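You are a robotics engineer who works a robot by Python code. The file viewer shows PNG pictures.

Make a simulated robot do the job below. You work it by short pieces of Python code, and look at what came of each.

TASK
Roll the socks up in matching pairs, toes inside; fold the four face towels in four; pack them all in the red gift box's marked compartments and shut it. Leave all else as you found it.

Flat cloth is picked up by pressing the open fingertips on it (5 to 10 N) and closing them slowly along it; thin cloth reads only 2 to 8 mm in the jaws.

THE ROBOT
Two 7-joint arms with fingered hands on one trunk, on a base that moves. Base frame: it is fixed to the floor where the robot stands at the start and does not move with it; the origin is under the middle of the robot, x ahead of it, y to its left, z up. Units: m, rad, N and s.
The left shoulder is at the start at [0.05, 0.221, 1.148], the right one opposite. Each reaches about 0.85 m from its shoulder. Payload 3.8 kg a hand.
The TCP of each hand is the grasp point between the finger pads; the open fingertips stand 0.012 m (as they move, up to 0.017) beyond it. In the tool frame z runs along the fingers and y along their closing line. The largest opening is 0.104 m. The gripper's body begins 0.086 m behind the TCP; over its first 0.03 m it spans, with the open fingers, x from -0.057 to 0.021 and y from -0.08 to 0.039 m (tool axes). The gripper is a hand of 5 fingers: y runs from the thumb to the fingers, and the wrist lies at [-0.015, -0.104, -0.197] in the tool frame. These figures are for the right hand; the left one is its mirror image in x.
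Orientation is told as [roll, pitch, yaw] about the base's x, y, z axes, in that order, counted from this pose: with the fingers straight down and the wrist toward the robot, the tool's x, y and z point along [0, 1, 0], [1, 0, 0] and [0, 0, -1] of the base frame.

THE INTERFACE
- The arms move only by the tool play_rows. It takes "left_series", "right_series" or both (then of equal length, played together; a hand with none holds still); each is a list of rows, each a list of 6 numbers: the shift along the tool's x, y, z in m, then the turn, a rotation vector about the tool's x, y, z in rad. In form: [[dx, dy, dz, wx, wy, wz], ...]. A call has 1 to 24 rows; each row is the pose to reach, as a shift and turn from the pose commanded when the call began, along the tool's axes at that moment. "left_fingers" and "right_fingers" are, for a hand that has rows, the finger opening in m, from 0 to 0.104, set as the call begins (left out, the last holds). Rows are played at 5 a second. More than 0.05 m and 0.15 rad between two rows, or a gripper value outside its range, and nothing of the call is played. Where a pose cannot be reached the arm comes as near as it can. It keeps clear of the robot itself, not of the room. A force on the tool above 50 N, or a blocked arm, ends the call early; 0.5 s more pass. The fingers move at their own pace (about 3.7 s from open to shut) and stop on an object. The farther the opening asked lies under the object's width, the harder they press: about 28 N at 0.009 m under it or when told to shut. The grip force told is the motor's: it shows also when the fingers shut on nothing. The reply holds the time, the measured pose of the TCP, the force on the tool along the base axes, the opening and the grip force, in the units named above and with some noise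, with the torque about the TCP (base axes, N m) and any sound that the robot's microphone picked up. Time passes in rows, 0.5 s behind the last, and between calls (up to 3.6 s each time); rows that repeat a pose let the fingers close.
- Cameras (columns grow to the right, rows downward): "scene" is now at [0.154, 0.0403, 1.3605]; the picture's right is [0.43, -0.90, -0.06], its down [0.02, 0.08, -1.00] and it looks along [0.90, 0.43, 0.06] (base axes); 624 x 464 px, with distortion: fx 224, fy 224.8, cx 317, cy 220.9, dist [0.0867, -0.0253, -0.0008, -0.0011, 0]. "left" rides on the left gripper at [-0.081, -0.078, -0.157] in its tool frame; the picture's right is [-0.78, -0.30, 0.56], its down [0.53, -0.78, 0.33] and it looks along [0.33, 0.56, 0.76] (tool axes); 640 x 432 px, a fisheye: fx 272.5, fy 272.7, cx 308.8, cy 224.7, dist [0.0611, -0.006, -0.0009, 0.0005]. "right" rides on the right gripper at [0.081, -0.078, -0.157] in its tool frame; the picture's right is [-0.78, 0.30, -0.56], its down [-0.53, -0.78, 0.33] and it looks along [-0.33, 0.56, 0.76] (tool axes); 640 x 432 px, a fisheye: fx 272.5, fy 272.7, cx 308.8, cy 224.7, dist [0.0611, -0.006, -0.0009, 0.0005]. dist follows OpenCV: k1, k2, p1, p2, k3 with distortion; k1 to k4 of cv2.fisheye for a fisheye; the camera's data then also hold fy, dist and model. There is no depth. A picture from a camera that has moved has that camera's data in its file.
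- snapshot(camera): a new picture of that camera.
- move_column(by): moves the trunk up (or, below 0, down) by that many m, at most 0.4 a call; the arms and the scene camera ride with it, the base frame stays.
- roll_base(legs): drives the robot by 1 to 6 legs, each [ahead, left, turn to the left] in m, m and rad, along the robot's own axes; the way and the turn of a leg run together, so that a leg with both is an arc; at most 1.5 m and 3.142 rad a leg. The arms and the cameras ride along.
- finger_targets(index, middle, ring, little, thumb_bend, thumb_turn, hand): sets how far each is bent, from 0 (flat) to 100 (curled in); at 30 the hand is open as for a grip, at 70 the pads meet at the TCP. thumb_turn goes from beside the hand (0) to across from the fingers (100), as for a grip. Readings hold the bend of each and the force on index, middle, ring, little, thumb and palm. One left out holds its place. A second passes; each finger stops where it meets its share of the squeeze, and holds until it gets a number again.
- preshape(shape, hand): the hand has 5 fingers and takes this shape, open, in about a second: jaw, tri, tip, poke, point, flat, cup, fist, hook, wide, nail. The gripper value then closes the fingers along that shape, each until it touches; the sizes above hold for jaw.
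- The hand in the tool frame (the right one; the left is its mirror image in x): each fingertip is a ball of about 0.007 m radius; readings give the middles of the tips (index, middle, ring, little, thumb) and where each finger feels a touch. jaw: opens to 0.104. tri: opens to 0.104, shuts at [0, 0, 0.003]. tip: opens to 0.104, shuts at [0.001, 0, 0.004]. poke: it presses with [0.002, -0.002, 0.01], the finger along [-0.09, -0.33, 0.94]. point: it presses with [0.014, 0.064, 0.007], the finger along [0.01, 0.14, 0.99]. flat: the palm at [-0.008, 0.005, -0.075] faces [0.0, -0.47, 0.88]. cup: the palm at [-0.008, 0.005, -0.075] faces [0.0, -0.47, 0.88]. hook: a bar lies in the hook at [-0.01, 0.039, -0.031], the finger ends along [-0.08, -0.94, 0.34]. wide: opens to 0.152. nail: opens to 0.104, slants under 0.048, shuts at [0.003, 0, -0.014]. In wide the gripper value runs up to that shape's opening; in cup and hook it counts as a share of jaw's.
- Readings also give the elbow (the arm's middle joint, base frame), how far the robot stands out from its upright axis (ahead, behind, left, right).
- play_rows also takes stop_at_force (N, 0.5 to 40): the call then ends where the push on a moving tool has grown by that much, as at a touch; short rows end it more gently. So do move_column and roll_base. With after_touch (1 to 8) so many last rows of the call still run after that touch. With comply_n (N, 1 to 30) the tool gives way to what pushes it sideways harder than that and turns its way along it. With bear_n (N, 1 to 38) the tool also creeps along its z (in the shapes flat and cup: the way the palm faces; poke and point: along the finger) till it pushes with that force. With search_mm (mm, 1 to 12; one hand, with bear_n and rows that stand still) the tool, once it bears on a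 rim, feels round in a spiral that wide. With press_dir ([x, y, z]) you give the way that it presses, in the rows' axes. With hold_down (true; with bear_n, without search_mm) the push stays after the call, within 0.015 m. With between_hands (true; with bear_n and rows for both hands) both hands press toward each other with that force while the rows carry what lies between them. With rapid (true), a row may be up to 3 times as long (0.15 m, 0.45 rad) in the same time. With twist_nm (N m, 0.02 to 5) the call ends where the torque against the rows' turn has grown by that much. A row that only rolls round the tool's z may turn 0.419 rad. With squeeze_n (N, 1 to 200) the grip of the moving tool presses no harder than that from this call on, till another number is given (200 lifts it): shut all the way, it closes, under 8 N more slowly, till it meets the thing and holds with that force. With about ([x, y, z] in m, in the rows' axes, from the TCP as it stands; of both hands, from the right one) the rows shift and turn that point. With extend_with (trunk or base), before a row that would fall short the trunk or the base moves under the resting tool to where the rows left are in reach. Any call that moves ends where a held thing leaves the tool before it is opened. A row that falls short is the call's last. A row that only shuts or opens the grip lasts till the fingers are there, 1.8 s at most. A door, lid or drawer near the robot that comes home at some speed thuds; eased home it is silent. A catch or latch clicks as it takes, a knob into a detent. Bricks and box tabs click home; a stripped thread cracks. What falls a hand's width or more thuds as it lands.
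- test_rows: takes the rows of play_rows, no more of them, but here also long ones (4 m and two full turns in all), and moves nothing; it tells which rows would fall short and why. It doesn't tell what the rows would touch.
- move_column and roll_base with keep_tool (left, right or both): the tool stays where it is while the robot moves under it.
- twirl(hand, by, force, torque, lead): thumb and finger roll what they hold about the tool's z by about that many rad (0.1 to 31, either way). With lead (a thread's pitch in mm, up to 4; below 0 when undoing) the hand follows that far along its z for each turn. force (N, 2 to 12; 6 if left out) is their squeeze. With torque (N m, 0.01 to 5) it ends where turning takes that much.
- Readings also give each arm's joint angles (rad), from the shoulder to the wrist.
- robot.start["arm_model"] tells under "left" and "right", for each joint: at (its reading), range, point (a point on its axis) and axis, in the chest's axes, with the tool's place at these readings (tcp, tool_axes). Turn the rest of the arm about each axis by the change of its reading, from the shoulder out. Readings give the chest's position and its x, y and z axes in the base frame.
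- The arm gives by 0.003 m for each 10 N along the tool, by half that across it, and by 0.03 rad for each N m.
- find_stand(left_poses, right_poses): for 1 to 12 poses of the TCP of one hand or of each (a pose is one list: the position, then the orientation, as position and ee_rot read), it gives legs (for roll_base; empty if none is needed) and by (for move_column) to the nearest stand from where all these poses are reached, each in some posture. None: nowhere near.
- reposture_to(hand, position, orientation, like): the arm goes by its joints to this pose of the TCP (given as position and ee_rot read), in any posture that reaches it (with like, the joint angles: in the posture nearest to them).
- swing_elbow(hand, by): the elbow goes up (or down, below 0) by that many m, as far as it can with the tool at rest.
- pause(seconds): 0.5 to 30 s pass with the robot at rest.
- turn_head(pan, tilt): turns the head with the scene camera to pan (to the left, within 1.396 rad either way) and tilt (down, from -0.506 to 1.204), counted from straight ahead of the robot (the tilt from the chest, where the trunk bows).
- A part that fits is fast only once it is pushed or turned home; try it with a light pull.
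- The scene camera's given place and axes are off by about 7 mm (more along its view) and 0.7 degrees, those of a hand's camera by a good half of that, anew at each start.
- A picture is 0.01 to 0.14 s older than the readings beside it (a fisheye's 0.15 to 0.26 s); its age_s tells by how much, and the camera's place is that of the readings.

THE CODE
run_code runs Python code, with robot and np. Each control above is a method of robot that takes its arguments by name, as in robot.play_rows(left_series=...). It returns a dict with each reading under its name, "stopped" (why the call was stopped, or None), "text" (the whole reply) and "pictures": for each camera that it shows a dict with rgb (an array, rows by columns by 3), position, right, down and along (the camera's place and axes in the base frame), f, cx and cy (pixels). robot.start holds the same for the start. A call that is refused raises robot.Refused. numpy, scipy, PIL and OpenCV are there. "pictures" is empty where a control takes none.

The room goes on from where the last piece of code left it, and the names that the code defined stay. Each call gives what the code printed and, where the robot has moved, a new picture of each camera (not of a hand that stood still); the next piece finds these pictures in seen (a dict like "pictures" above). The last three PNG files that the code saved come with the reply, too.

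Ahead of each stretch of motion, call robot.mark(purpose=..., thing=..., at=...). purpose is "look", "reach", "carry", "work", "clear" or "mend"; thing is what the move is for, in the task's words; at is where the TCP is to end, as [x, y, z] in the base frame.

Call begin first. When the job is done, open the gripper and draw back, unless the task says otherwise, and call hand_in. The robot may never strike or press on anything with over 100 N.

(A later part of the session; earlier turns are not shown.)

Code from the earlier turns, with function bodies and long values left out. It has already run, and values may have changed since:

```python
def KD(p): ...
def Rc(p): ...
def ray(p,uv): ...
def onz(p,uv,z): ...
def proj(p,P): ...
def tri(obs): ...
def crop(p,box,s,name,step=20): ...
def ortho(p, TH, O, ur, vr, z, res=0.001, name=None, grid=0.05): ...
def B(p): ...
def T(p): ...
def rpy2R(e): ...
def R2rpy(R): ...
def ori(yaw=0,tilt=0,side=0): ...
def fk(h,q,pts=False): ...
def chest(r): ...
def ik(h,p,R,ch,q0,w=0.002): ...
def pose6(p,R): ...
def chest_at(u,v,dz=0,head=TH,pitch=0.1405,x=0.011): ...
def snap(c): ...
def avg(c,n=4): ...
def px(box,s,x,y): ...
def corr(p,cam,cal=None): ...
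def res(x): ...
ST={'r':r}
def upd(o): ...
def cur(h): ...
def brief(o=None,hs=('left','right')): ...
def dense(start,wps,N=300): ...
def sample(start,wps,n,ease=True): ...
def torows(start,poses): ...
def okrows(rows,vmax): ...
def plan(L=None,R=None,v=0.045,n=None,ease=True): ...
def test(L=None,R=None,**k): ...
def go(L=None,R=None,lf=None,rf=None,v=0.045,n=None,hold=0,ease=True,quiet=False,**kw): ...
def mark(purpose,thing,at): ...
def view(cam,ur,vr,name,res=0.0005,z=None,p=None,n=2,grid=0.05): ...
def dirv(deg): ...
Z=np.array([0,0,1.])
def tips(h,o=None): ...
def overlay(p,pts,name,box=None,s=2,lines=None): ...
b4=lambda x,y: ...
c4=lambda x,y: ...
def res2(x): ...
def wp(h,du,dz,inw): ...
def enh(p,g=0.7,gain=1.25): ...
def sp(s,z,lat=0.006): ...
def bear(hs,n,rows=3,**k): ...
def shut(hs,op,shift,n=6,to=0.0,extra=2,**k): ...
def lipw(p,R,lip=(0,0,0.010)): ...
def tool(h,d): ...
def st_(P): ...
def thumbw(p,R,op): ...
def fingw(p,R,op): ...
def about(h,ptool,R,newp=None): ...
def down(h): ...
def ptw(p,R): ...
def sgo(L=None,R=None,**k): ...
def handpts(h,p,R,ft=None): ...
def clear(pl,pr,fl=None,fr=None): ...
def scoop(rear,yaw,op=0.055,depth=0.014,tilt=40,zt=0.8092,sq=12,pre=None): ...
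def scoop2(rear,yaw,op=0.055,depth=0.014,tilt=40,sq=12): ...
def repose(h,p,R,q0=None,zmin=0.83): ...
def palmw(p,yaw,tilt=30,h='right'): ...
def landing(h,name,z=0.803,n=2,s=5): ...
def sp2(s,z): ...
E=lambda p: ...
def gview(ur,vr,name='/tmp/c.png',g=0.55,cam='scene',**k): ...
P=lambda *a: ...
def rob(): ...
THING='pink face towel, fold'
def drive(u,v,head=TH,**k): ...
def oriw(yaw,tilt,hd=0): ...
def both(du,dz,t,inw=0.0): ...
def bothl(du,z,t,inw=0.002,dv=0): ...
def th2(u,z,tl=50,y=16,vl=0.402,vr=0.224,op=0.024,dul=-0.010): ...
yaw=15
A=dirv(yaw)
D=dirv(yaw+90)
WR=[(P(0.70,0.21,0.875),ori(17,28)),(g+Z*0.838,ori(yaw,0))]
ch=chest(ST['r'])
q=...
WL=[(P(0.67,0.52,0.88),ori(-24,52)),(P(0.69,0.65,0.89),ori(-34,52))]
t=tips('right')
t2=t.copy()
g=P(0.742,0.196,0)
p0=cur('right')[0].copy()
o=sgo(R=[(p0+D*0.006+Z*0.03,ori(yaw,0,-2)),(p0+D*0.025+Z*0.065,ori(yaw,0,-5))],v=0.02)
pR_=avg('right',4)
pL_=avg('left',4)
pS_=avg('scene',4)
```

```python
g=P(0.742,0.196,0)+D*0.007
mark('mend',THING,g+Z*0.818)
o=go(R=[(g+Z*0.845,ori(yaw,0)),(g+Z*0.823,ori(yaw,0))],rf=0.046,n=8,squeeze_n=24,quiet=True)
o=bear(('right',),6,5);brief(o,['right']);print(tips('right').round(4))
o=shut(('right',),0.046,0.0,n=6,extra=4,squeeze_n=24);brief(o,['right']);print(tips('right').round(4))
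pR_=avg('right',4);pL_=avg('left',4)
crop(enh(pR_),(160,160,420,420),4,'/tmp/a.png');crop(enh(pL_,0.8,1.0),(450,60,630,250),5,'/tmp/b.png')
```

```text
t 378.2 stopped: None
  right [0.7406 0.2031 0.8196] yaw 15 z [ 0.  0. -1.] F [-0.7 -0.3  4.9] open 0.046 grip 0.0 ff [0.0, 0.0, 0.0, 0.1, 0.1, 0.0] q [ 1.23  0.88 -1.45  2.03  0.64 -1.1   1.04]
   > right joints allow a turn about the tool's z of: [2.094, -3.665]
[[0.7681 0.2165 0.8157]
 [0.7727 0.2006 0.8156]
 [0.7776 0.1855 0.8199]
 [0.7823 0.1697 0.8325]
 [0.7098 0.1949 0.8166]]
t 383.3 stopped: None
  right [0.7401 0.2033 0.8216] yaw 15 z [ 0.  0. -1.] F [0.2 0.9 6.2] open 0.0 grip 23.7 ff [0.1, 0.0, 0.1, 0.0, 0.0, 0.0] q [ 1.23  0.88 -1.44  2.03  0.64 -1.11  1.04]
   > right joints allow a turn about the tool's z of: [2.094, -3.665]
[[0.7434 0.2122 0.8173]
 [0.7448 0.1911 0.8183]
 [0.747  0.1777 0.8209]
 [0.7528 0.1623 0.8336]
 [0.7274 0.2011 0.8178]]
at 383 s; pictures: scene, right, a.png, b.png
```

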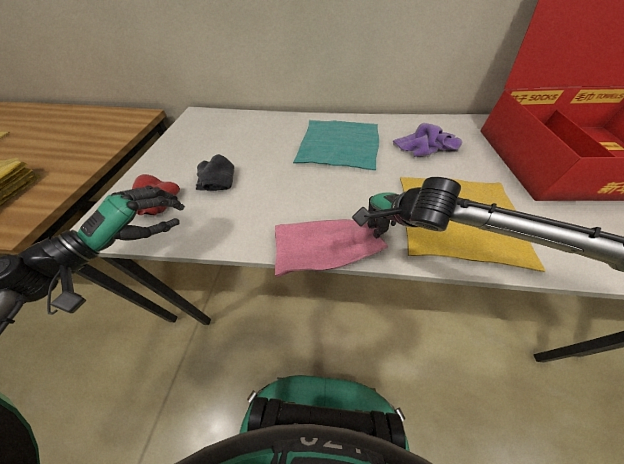

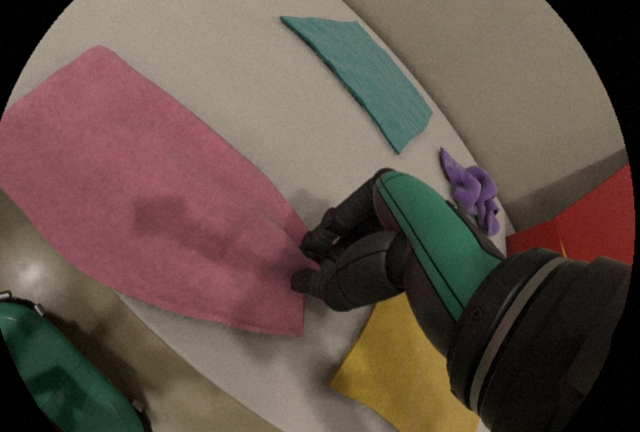

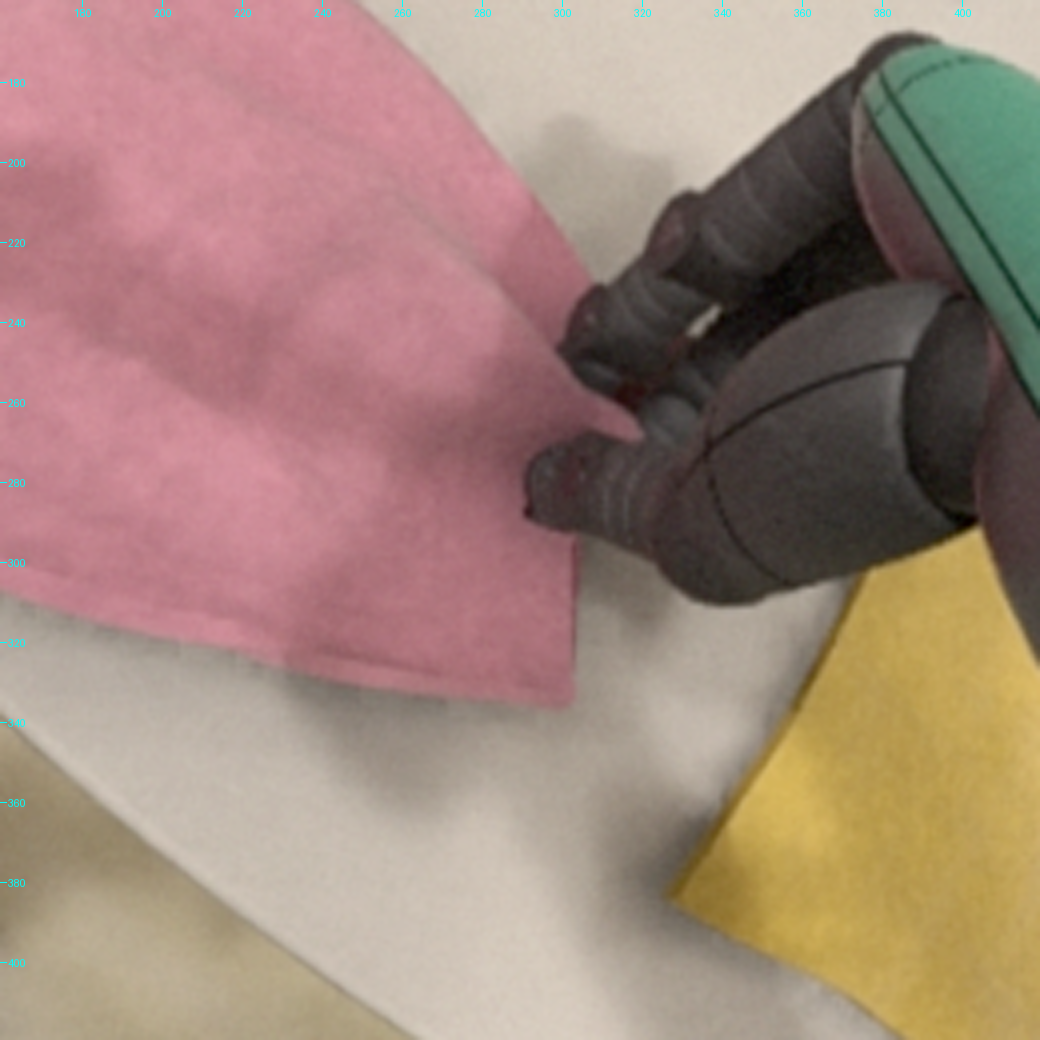

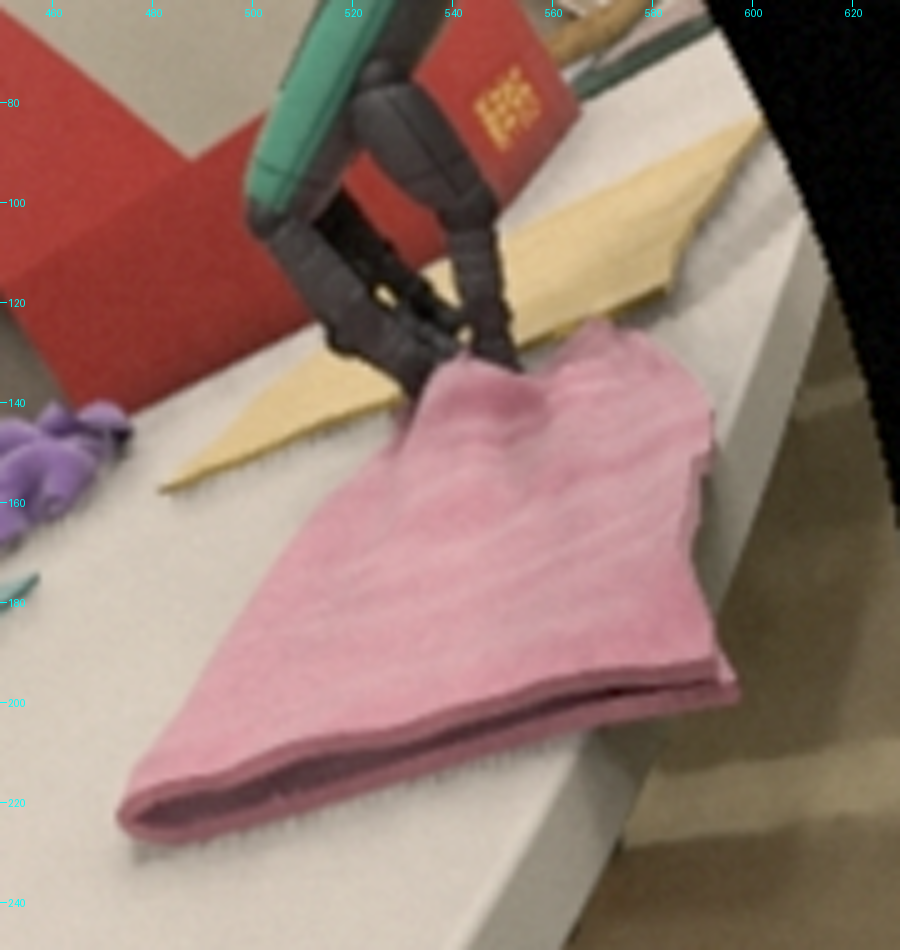

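```python
p0=cur('right')[0].copy()
mark('work',THING,p0+D*0.04+Z*0.08)
o=sgo(R=[(p0+D*0.008+Z*0.035,ori(yaw,0,-2)),(p0+D*0.04+Z*0.085,ori(yaw,0,-6))],v=0.02)
pR_=avg('right',4);pL_=avg('left',4);pS_=avg('scene',4)
crop(enh(pR_),(160,160,420,420),4,'/tmp/a.png');crop(enh(pL_,0.8,1.0),(450,60,630,250),5,'/tmp/b.png');crop(enh(pS_,0.8,1.0),(260,170,420,290),6,'/tmp/c.png')
```

```text
t 385.2 stopped: None
  right [0.7306 0.2423 0.9045] yaw 15 z [ 0.02 -0.1  -0.99] F [0.6 0.1 0.2] open 0.0 grip 23.8 ff [0.0, 0.1, 0.0, 0.1, 0.0, 0.0] q [ 1.4   0.72 -1.39  2.09  0.75 -1.44  1.06]
   > right joints allow a turn about the tool's z of: [2.094, -3.665]
at 385 s; pictures: scene, right, a.png, b.png, c.png
```

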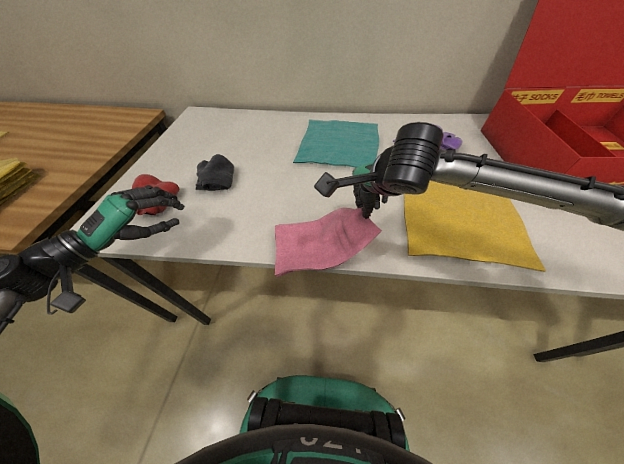

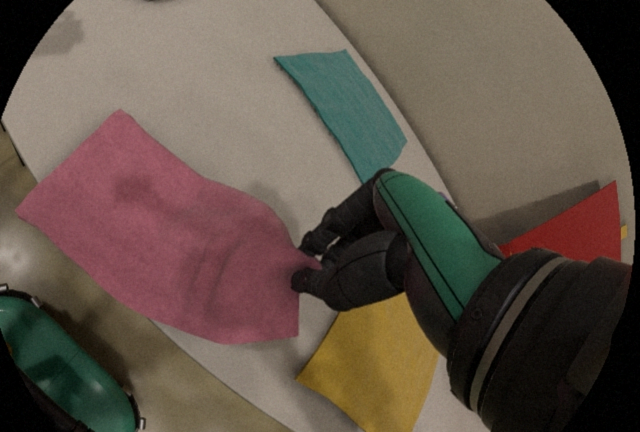

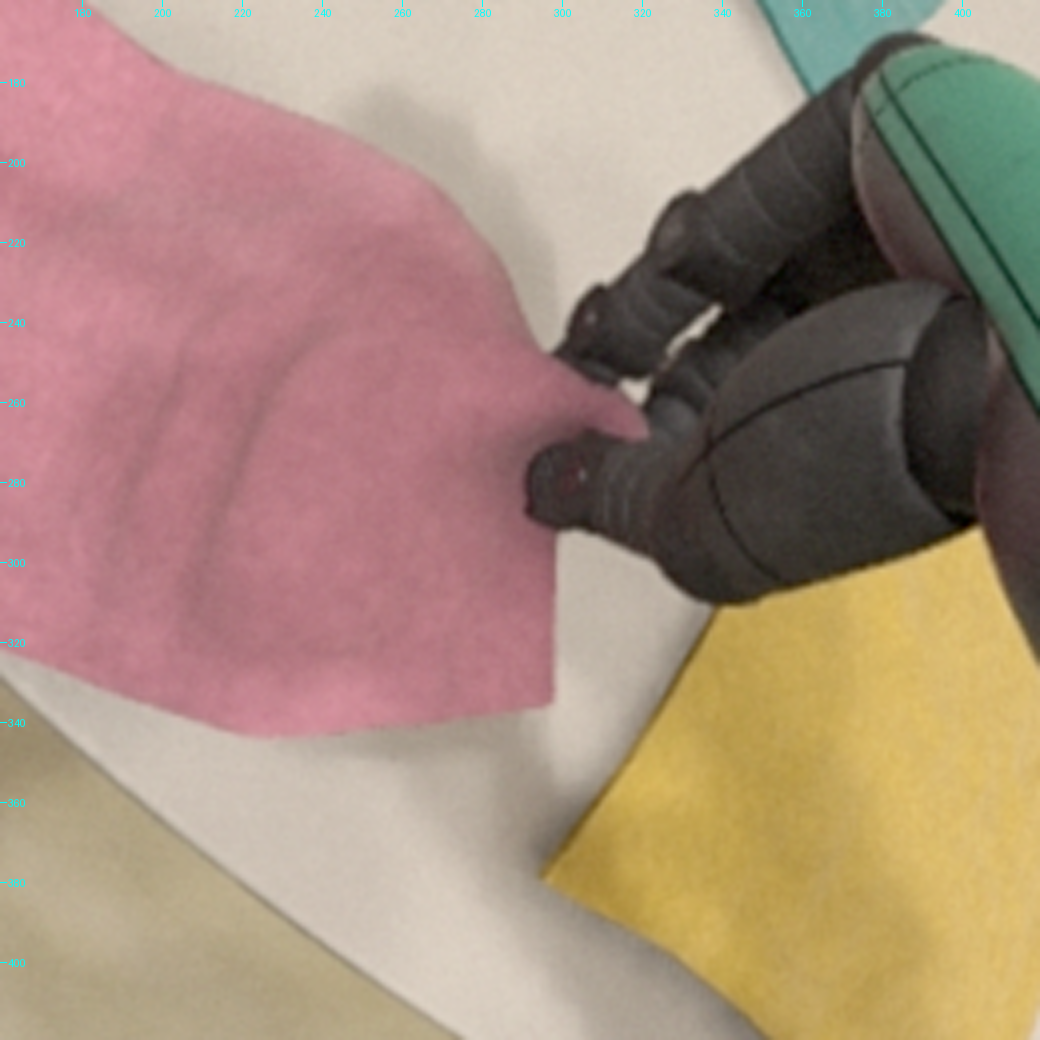

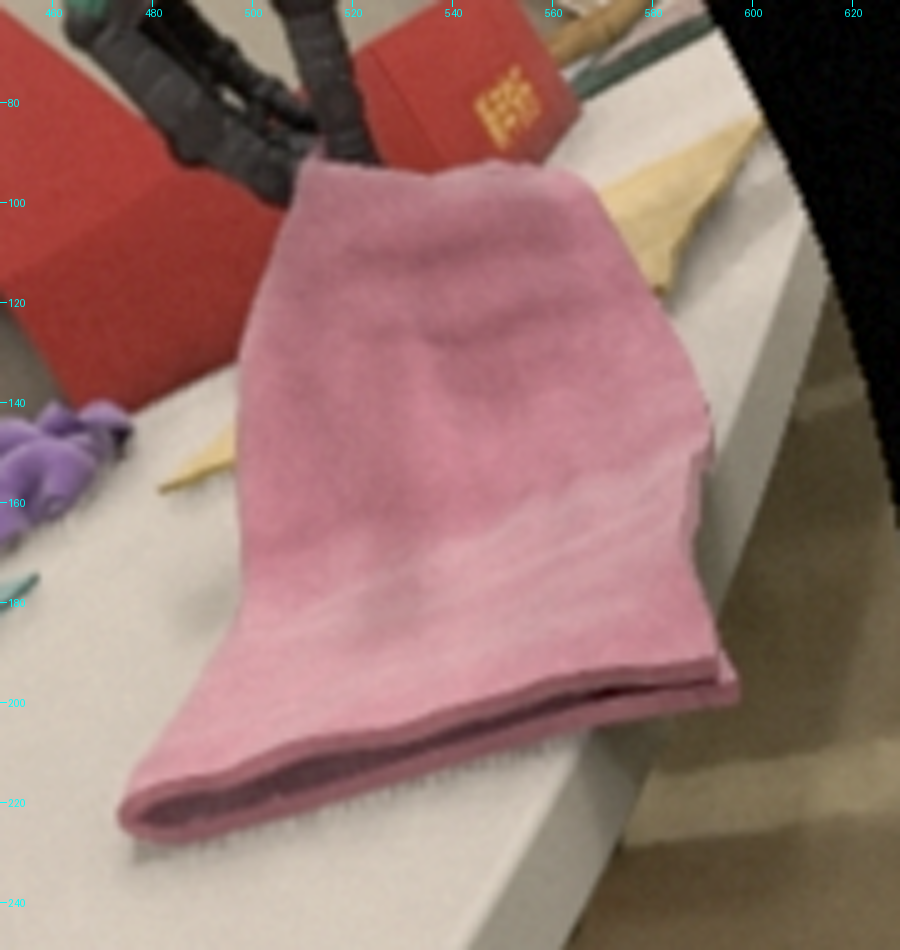

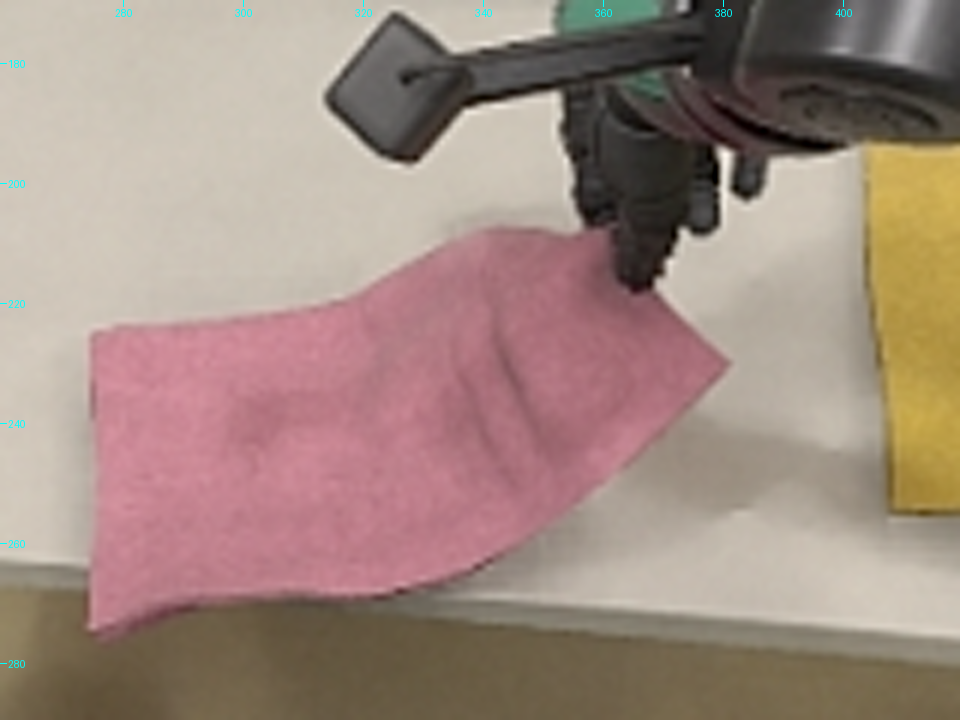

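```python
def w2(s,z,sd,lat=0): return lipw(P(p0[0],p0[1],z)+D*s+A*lat,ori(yaw,0,sd))
W=[w2(0.115,0.918,-22),w2(0.185,0.89,-38),w2(0.225,0.85,-48)]
print([clear(cur('left'),w) for w in W]);print(test(R=W)['text'][:300])
```

```text
[(np.float64(0.214), np.int64(1), np.int64(15)), (np.float64(0.117), np.int64(1), np.int64(15)), (np.float64(0.069), np.int64(15), np.int64(15))]
8 rows: every row is in reach
right fingertips at the last pose, as now bent (base frame): [[0.333, 0.735, 0.847], [0.341, 0.723, 0.862], [0.344, 0.719, 0.876], [0.346, 0.718, 0.896], [0.324, 0.72, 0.852]]
every row is in reach
right fingertips at the last pose, as now bent (base frame): [[0.333, 0.735, 0.847], [0.341, 0.723, 0.862], [0.344, 0.719, 0.876], [0.346, 0.718, 0.896], [0.324, 0.72, 0.852]]
at 385 s; pictures: scene
```

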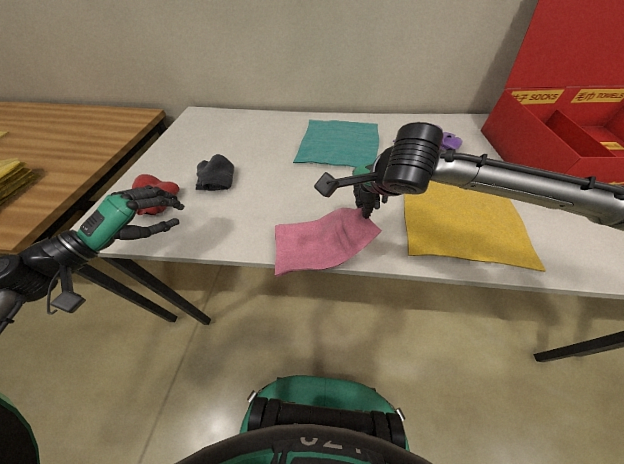

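```python
mark('work',THING,W[-1][0])
o=sgo(R=W,v=0.025)
pR_=avg('right',4);pL_=avg('left',4);pS_=avg('scene',4)
crop(enh(pR_),(160,160,420,420),4,'/tmp/a.png');crop(enh(pL_,0.8,1.0),(450,80,630,270),5,'/tmp/b.png');crop(enh(pS_,0.8,1.0),(230,170,390,290),6,'/tmp/c.png')
```

```text
t 388.2 stopped: None
  right [0.6791 0.4269 0.8555] yaw 15 z [ 0.2  -0.72 -0.67] F [ 1.  -0.2  0.2] open 0.0 grip 23.9 ff [0.1, 0.0, 0.1, 0.0, 0.1, 0.0] q [ 1.36 -0.34 -1.74  1.28  0.4  -1.99  0.98]
   > right joints allow a turn about the tool's z of: [0.0, -1.745]
at 388 s; pictures: scene, right, a.png, b.png, c.png
```

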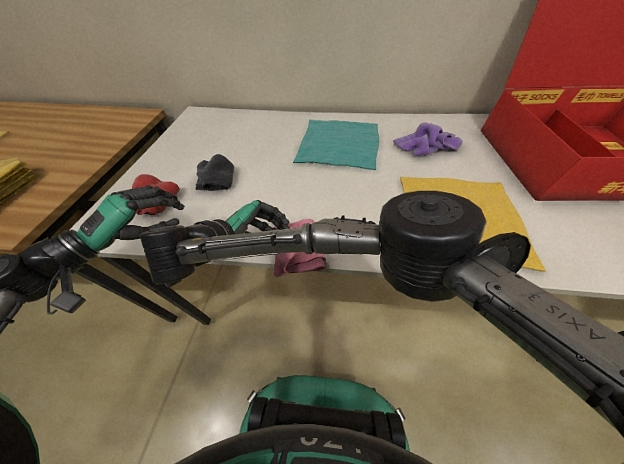

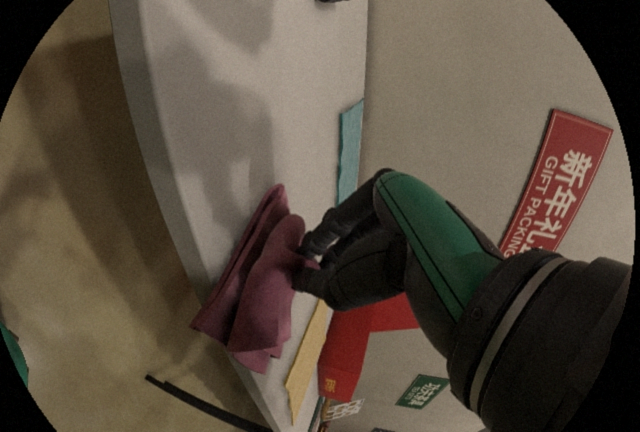

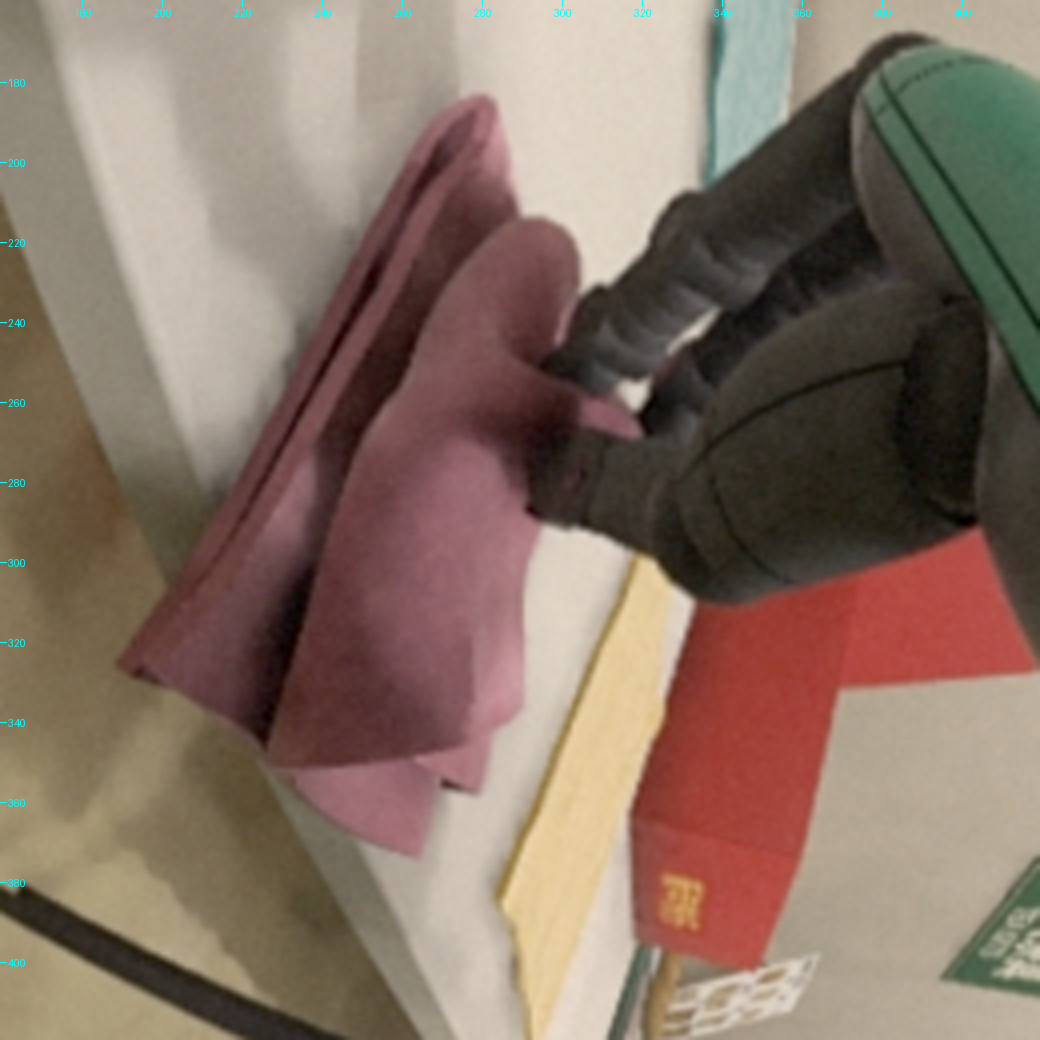

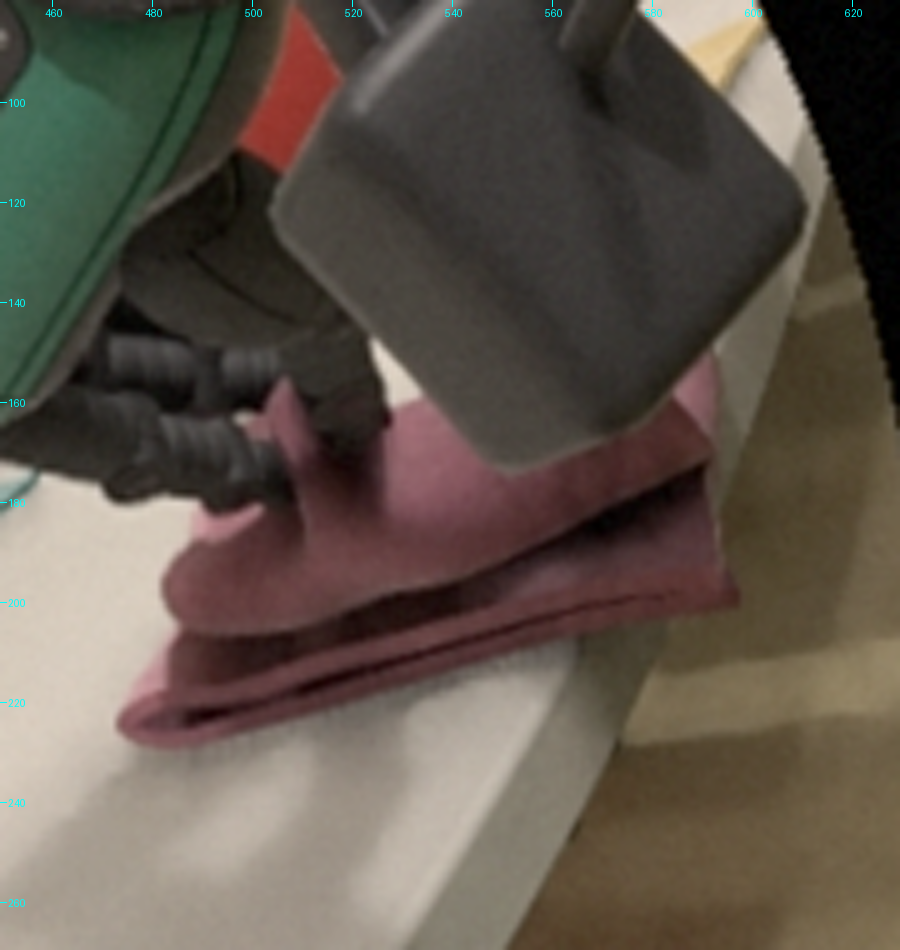

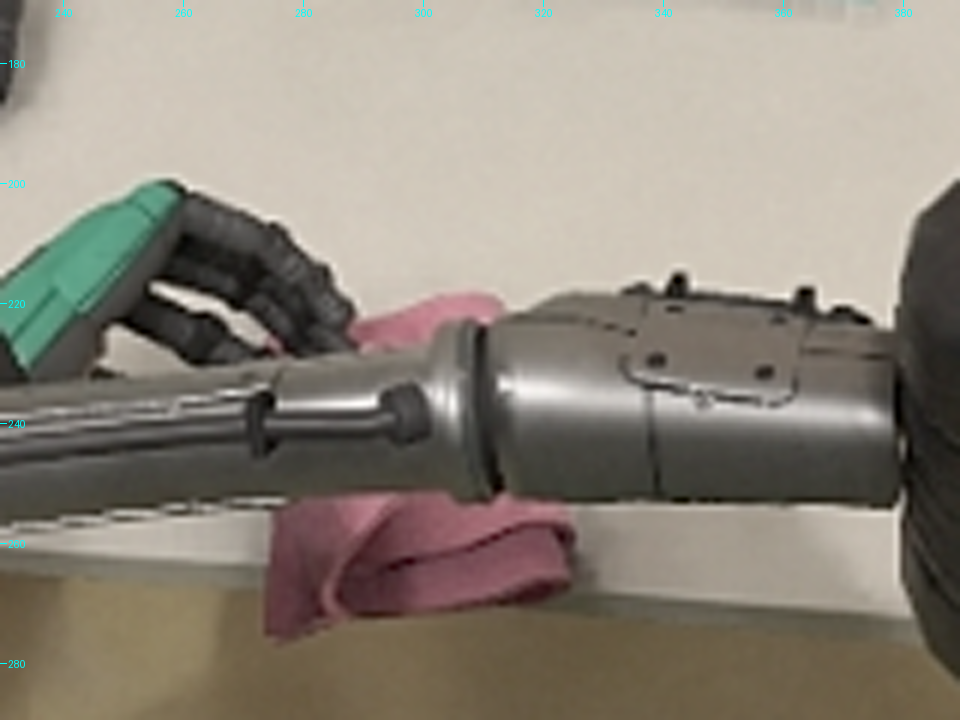

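```python
s_=corr(pS_,'scene');a=corr(pR_,'right');b=corr(pL_,'left')
def sl(Pt): d=np.array(Pt).reshape(3)-p0;return np.round([d@D,d@A,np.array(Pt).reshape(3)[2]],3)
print('spine near',sl(T(onz(s_,(325,260),0.812))),'spine far',sl(T(onz(s_,(313,221),0.822))),'base NL',sl(T(onz(s_,(274,275),0.798))))
for nm,u1,u2,c1,c2 in [('base NL',(189,326),(597,200),a,b),('base FL',(281,184),(473,224),a,b),('curl near',(226,350),(592,172),a,b),('curl far',(296,216),(483,196),a,b),('spine near',(264,373),(322,266),a,s_),('curl near',(226,350),(284,268),a,s_)]:
    r_=tri([(c1,u1),(c2,u2)]);print(nm,sl(T(r_[0])),r_[1])
```

```text
spine near [ 0.139 -0.061  0.812] spine far [0.149 0.048 0.822] base NL [ 0.257 -0.07   0.798]
base NL [ 0.214 -0.07   0.776] [0.0013, 0.0013]
base FL [0.246 0.061 0.81 ] [0.0024, 0.0024]
curl near [ 0.099 -0.066  0.761] [0.0001, 0.0001]
curl far [0.237 0.037 0.832] [0.0008, 0.0008]
spine near [ 0.15  -0.08   0.827] [0.0017, 0.0017]
curl near [ 0.232 -0.074  0.823] [0.0034, 0.0034]
at 388 s; pictures: none, as the robot has not moved
```

```python
W=[w2(0.185,0.90,-42),w2(0.125,0.93,-36),w2(0.172,0.878,-50)]
mark('mend',THING,W[-1][0])
o=sgo(R=W,v=0.022)
pR_=avg('right',4);pL_=avg('left',4);pS_=avg('scene',4)
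crop(enh(pR_),(140,140,420,420),4,'/tmp/a.png');crop(enh(pL_,0.8,1.0),(450,80,630,270),5,'/tmp/b.png');crop(enh(pS_,0.8,1.0),(230,170,390,290),6,'/tmp/c.png')
```

```text
t 392.3 stopped: None
  right [0.6942 0.3766 0.8847] yaw 15 z [ 0.2  -0.74 -0.64] F [1.  0.2 0.1] open 0.0 grip 23.8 ff [0.1, 0.0, 0.0, 0.0, 0.0, 0.0] q [ 1.54 -0.19 -1.8   1.49  0.59 -2.    1.03]
   > right joints allow a turn about the tool's z of: [0.349, -2.094]
at 392 s; pictures: scene, right, a.png, b.png, c.png
```

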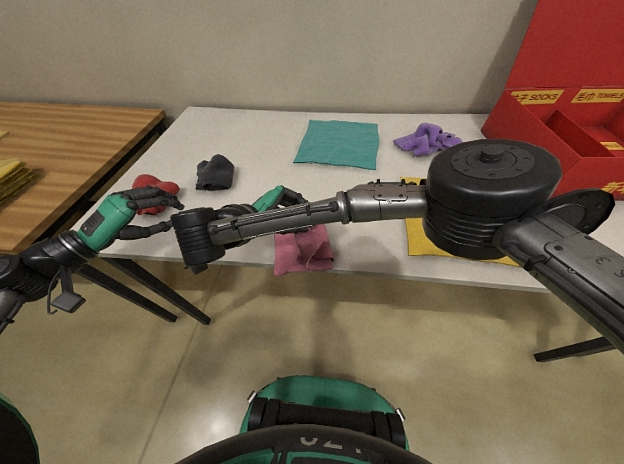

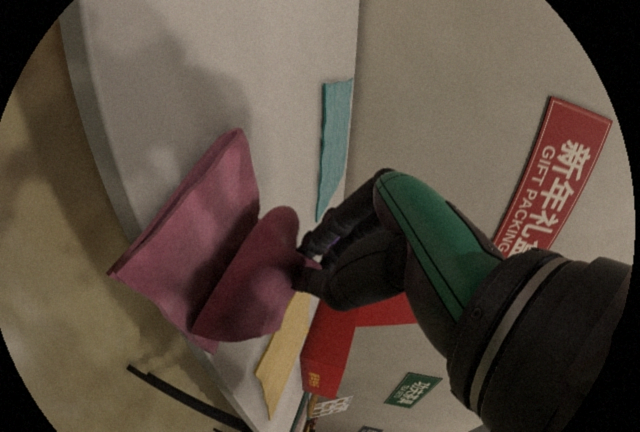

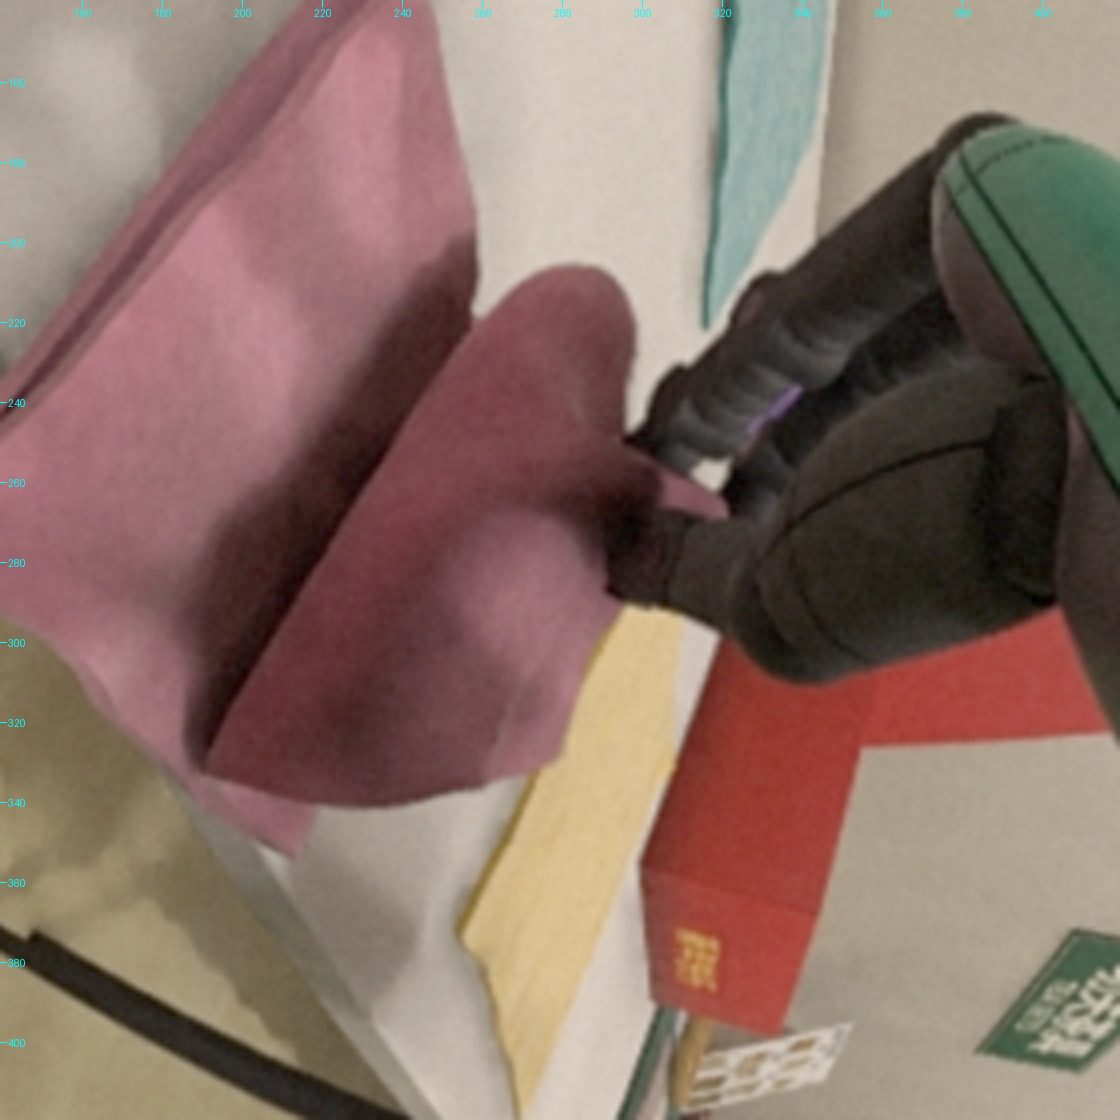

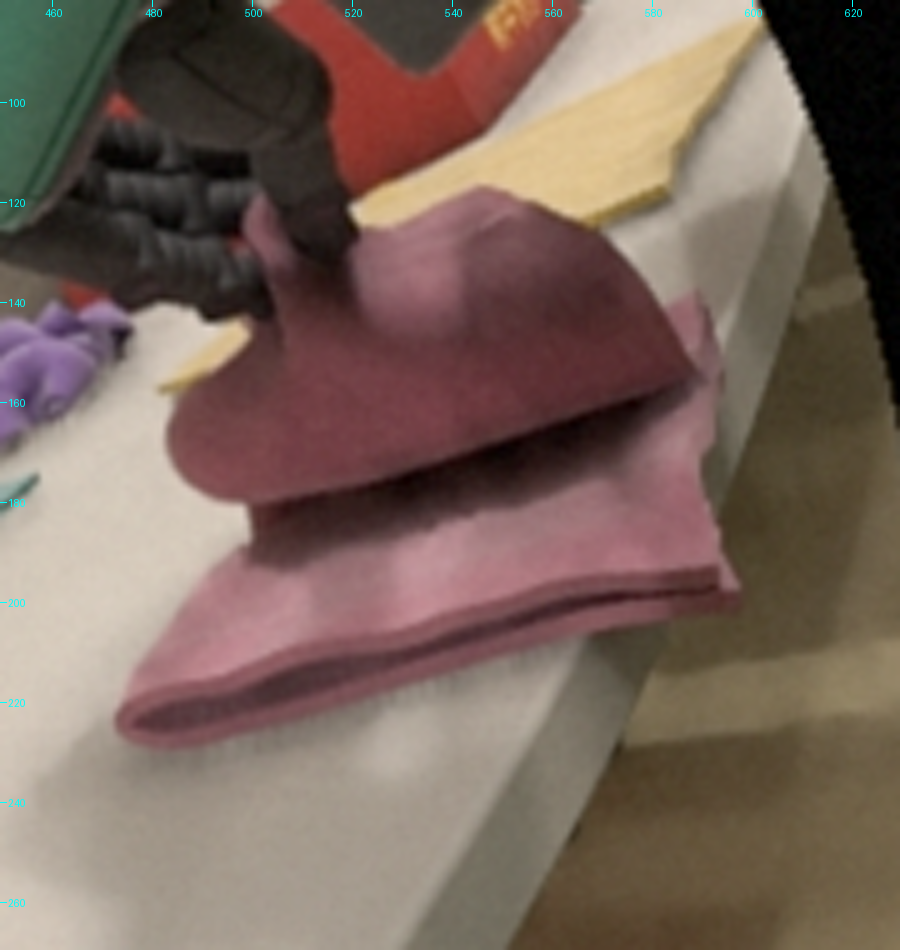

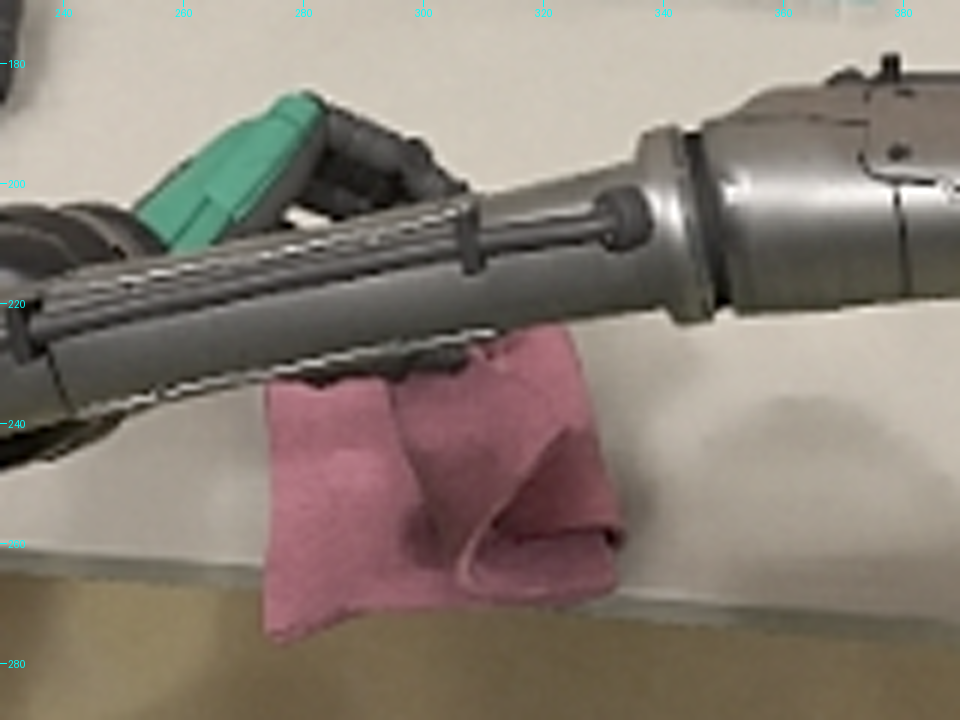

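```python
W=[w2(0.182,0.885,-50)]
mark('clear',THING,w2(0.23,0.94,-30)[0])
o=go(R=W,rf=0.03,n=4,quiet=True)
o=sgo(R=[w2(0.215,0.91,-42),w2(0.23,0.95,-25)],v=0.03)
pR_=avg('right',4);pL_=avg('left',4);pS_=avg('scene',4)
crop(enh(pR_),(100,140,380,420),4,'/tmp/a.png');crop(enh(pL_,0.8,1.0),(450,80,630,270),5,'/tmp/b.png');crop(enh(pS_,0.8,1.0),(230,170,390,290),6,'/tmp/c.png')
```

```text
t 395.1 stopped: None
  right [0.6794 0.4292 0.9581] yaw 15 z [ 0.12 -0.41 -0.9 ] F [ 0.4  0.4 -0.1] open 0.0318 grip 0.1 ff [0.0, 0.0, 0.1, 0.0, 0.1, 0.0] q [ 1.66 -0.11 -1.55  1.63  0.78 -1.88  1.19]
   > right joints allow a turn about the tool's z of: [0.698, -2.443]
at 395 s; pictures: scene, right, a.png, b.png, c.png
```

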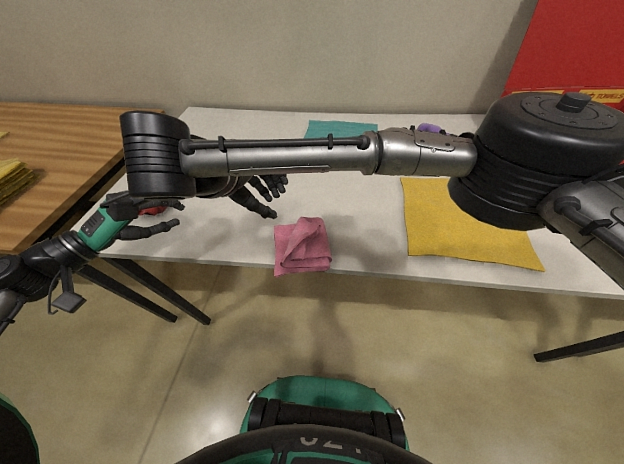

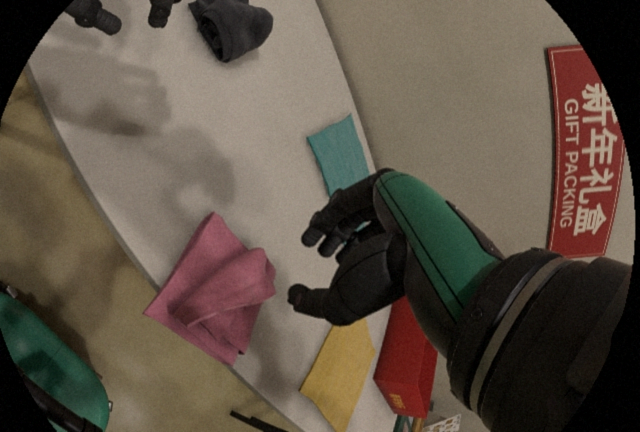

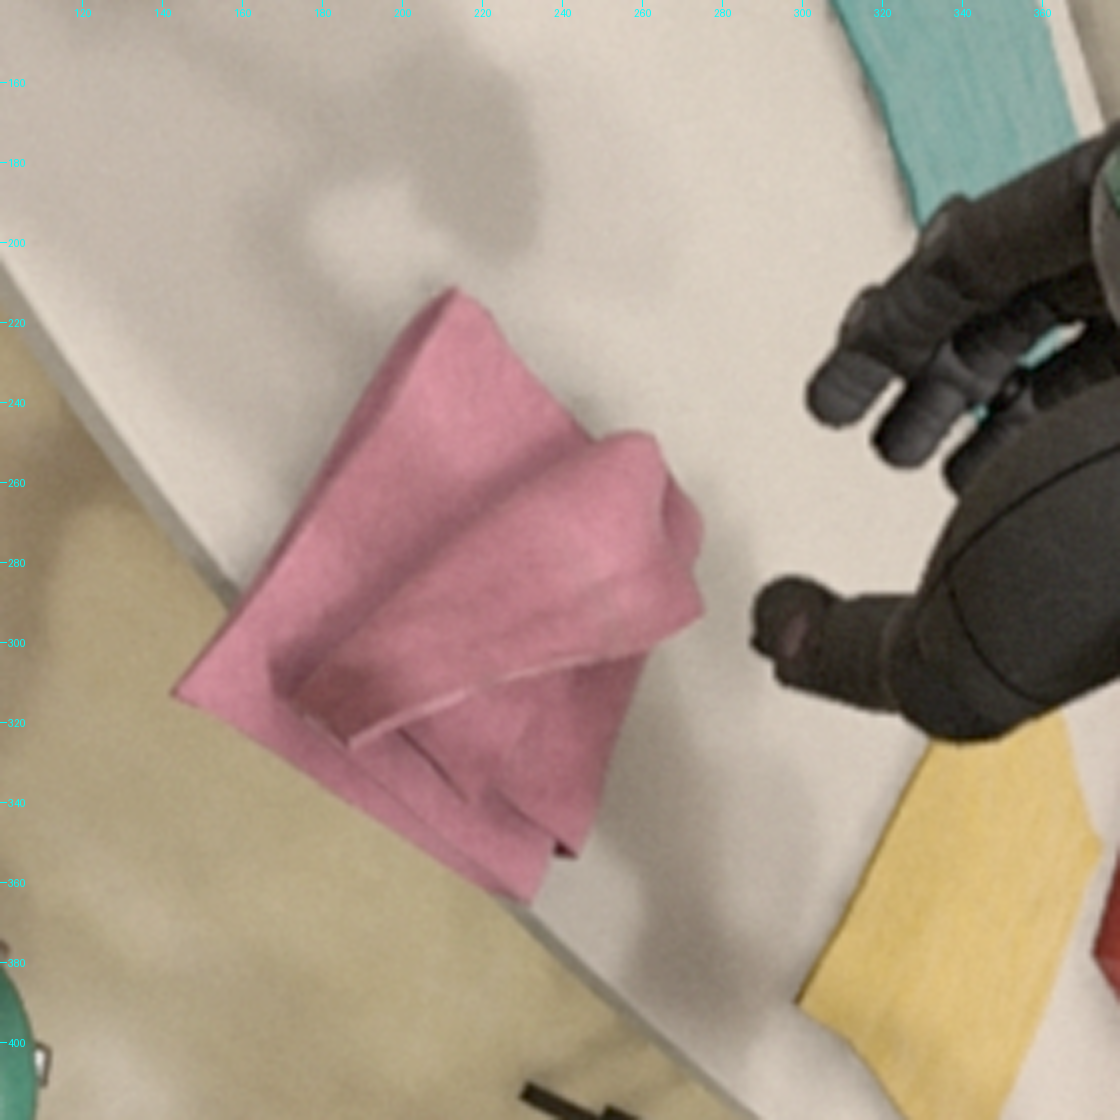

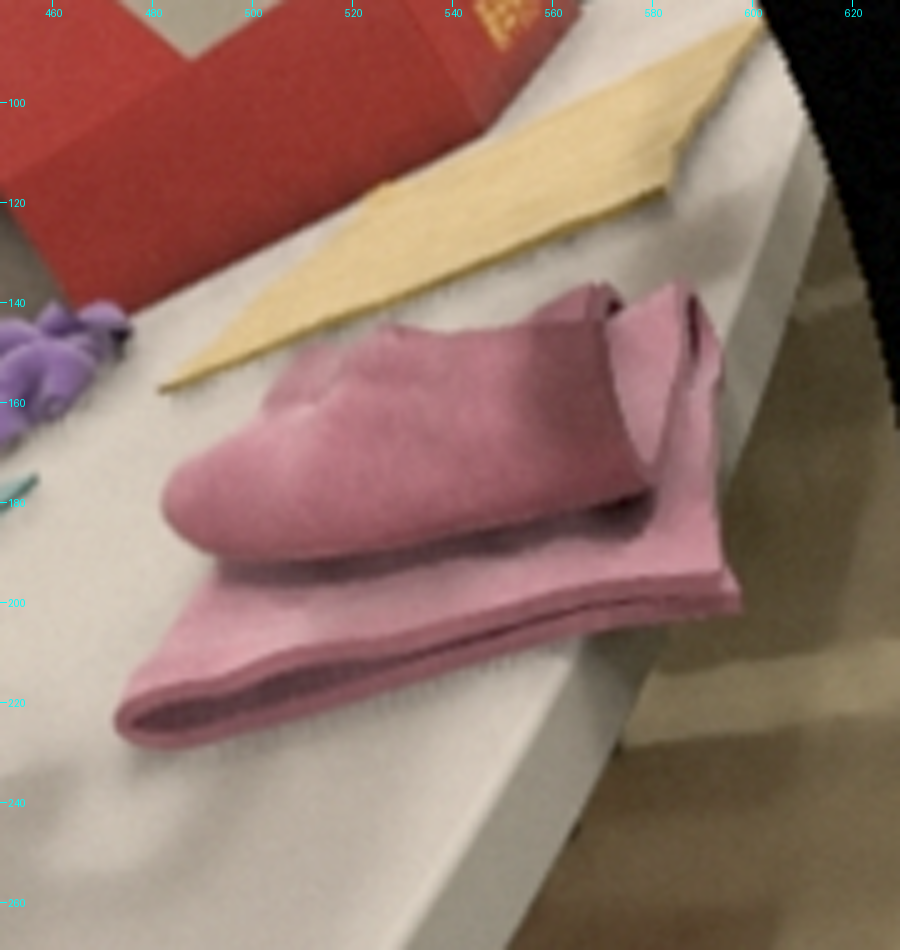

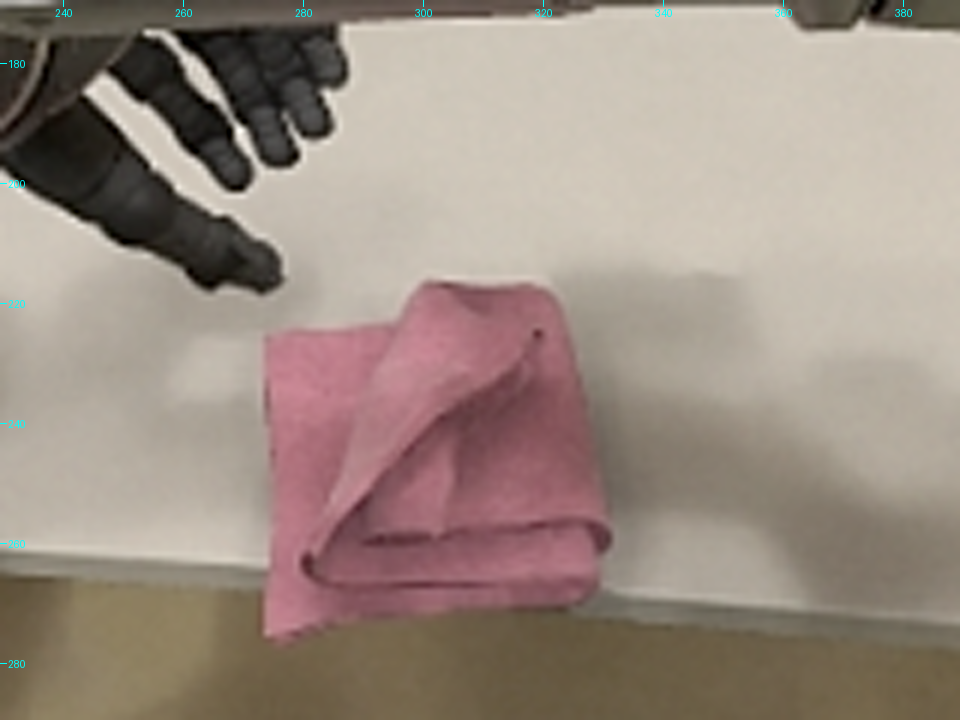

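```python
s_=corr(pS_,'scene');a=corr(pR_,'right');b=corr(pL_,'left')
for nm,u1,u2,c1,c2 in [('spine near outer',(243,352),(331,259),a,s_),('spine near inner',(232,365),(328,268),a,s_),('tip',(275,292),(319,225),a,s_),('far lobe',(260,248),(301,217),a,s_),('near corner',(187,325),(281,262),a,s_),('tip',(275,292),(527,144),a,b),('far lobe',(260,248),(483,180),a,b)]:
    r_=tri([(c1,u1),(c2,u2)]);print(nm,T(r_[0]).round(3),sl(T(r_[0])),r_[1])
print(T(onz(s_,(326,238),0.815)),sl(T(onz(s_,(326,238),0.815))))
gview((0.55,0.85),(0.25,0.55),g=0.8,res=0.0003,z=0.815)
```

```text
spine near outer [0.648 0.308 0.821] [ 0.125 -0.062  0.821] [0.0038, 0.0038]
spine near inner [0.626 0.313 0.822] [ 0.135 -0.082  0.822] [0.0043, 0.0043]
tip [0.721 0.342 0.847] [0.139 0.018 0.847] [0.0035, 0.0035]
far lobe [0.75  0.39  0.834] [0.178 0.058 0.834] [0.0015, 0.0015]
near corner [0.615 0.411 0.849] [ 0.233 -0.067  0.849] [0.0023, 0.0023]
tip [0.712 0.335 0.844] [0.134 0.007 0.844] [0.0146, 0.0146]
far lobe [0.752 0.387 0.831] [0.174 0.059 0.831] [0.002, 0.002]
[[0.703  0.3235 0.815 ]] [ 0.126 -0.005  0.815]
at 395 s; pictures: c.png
```

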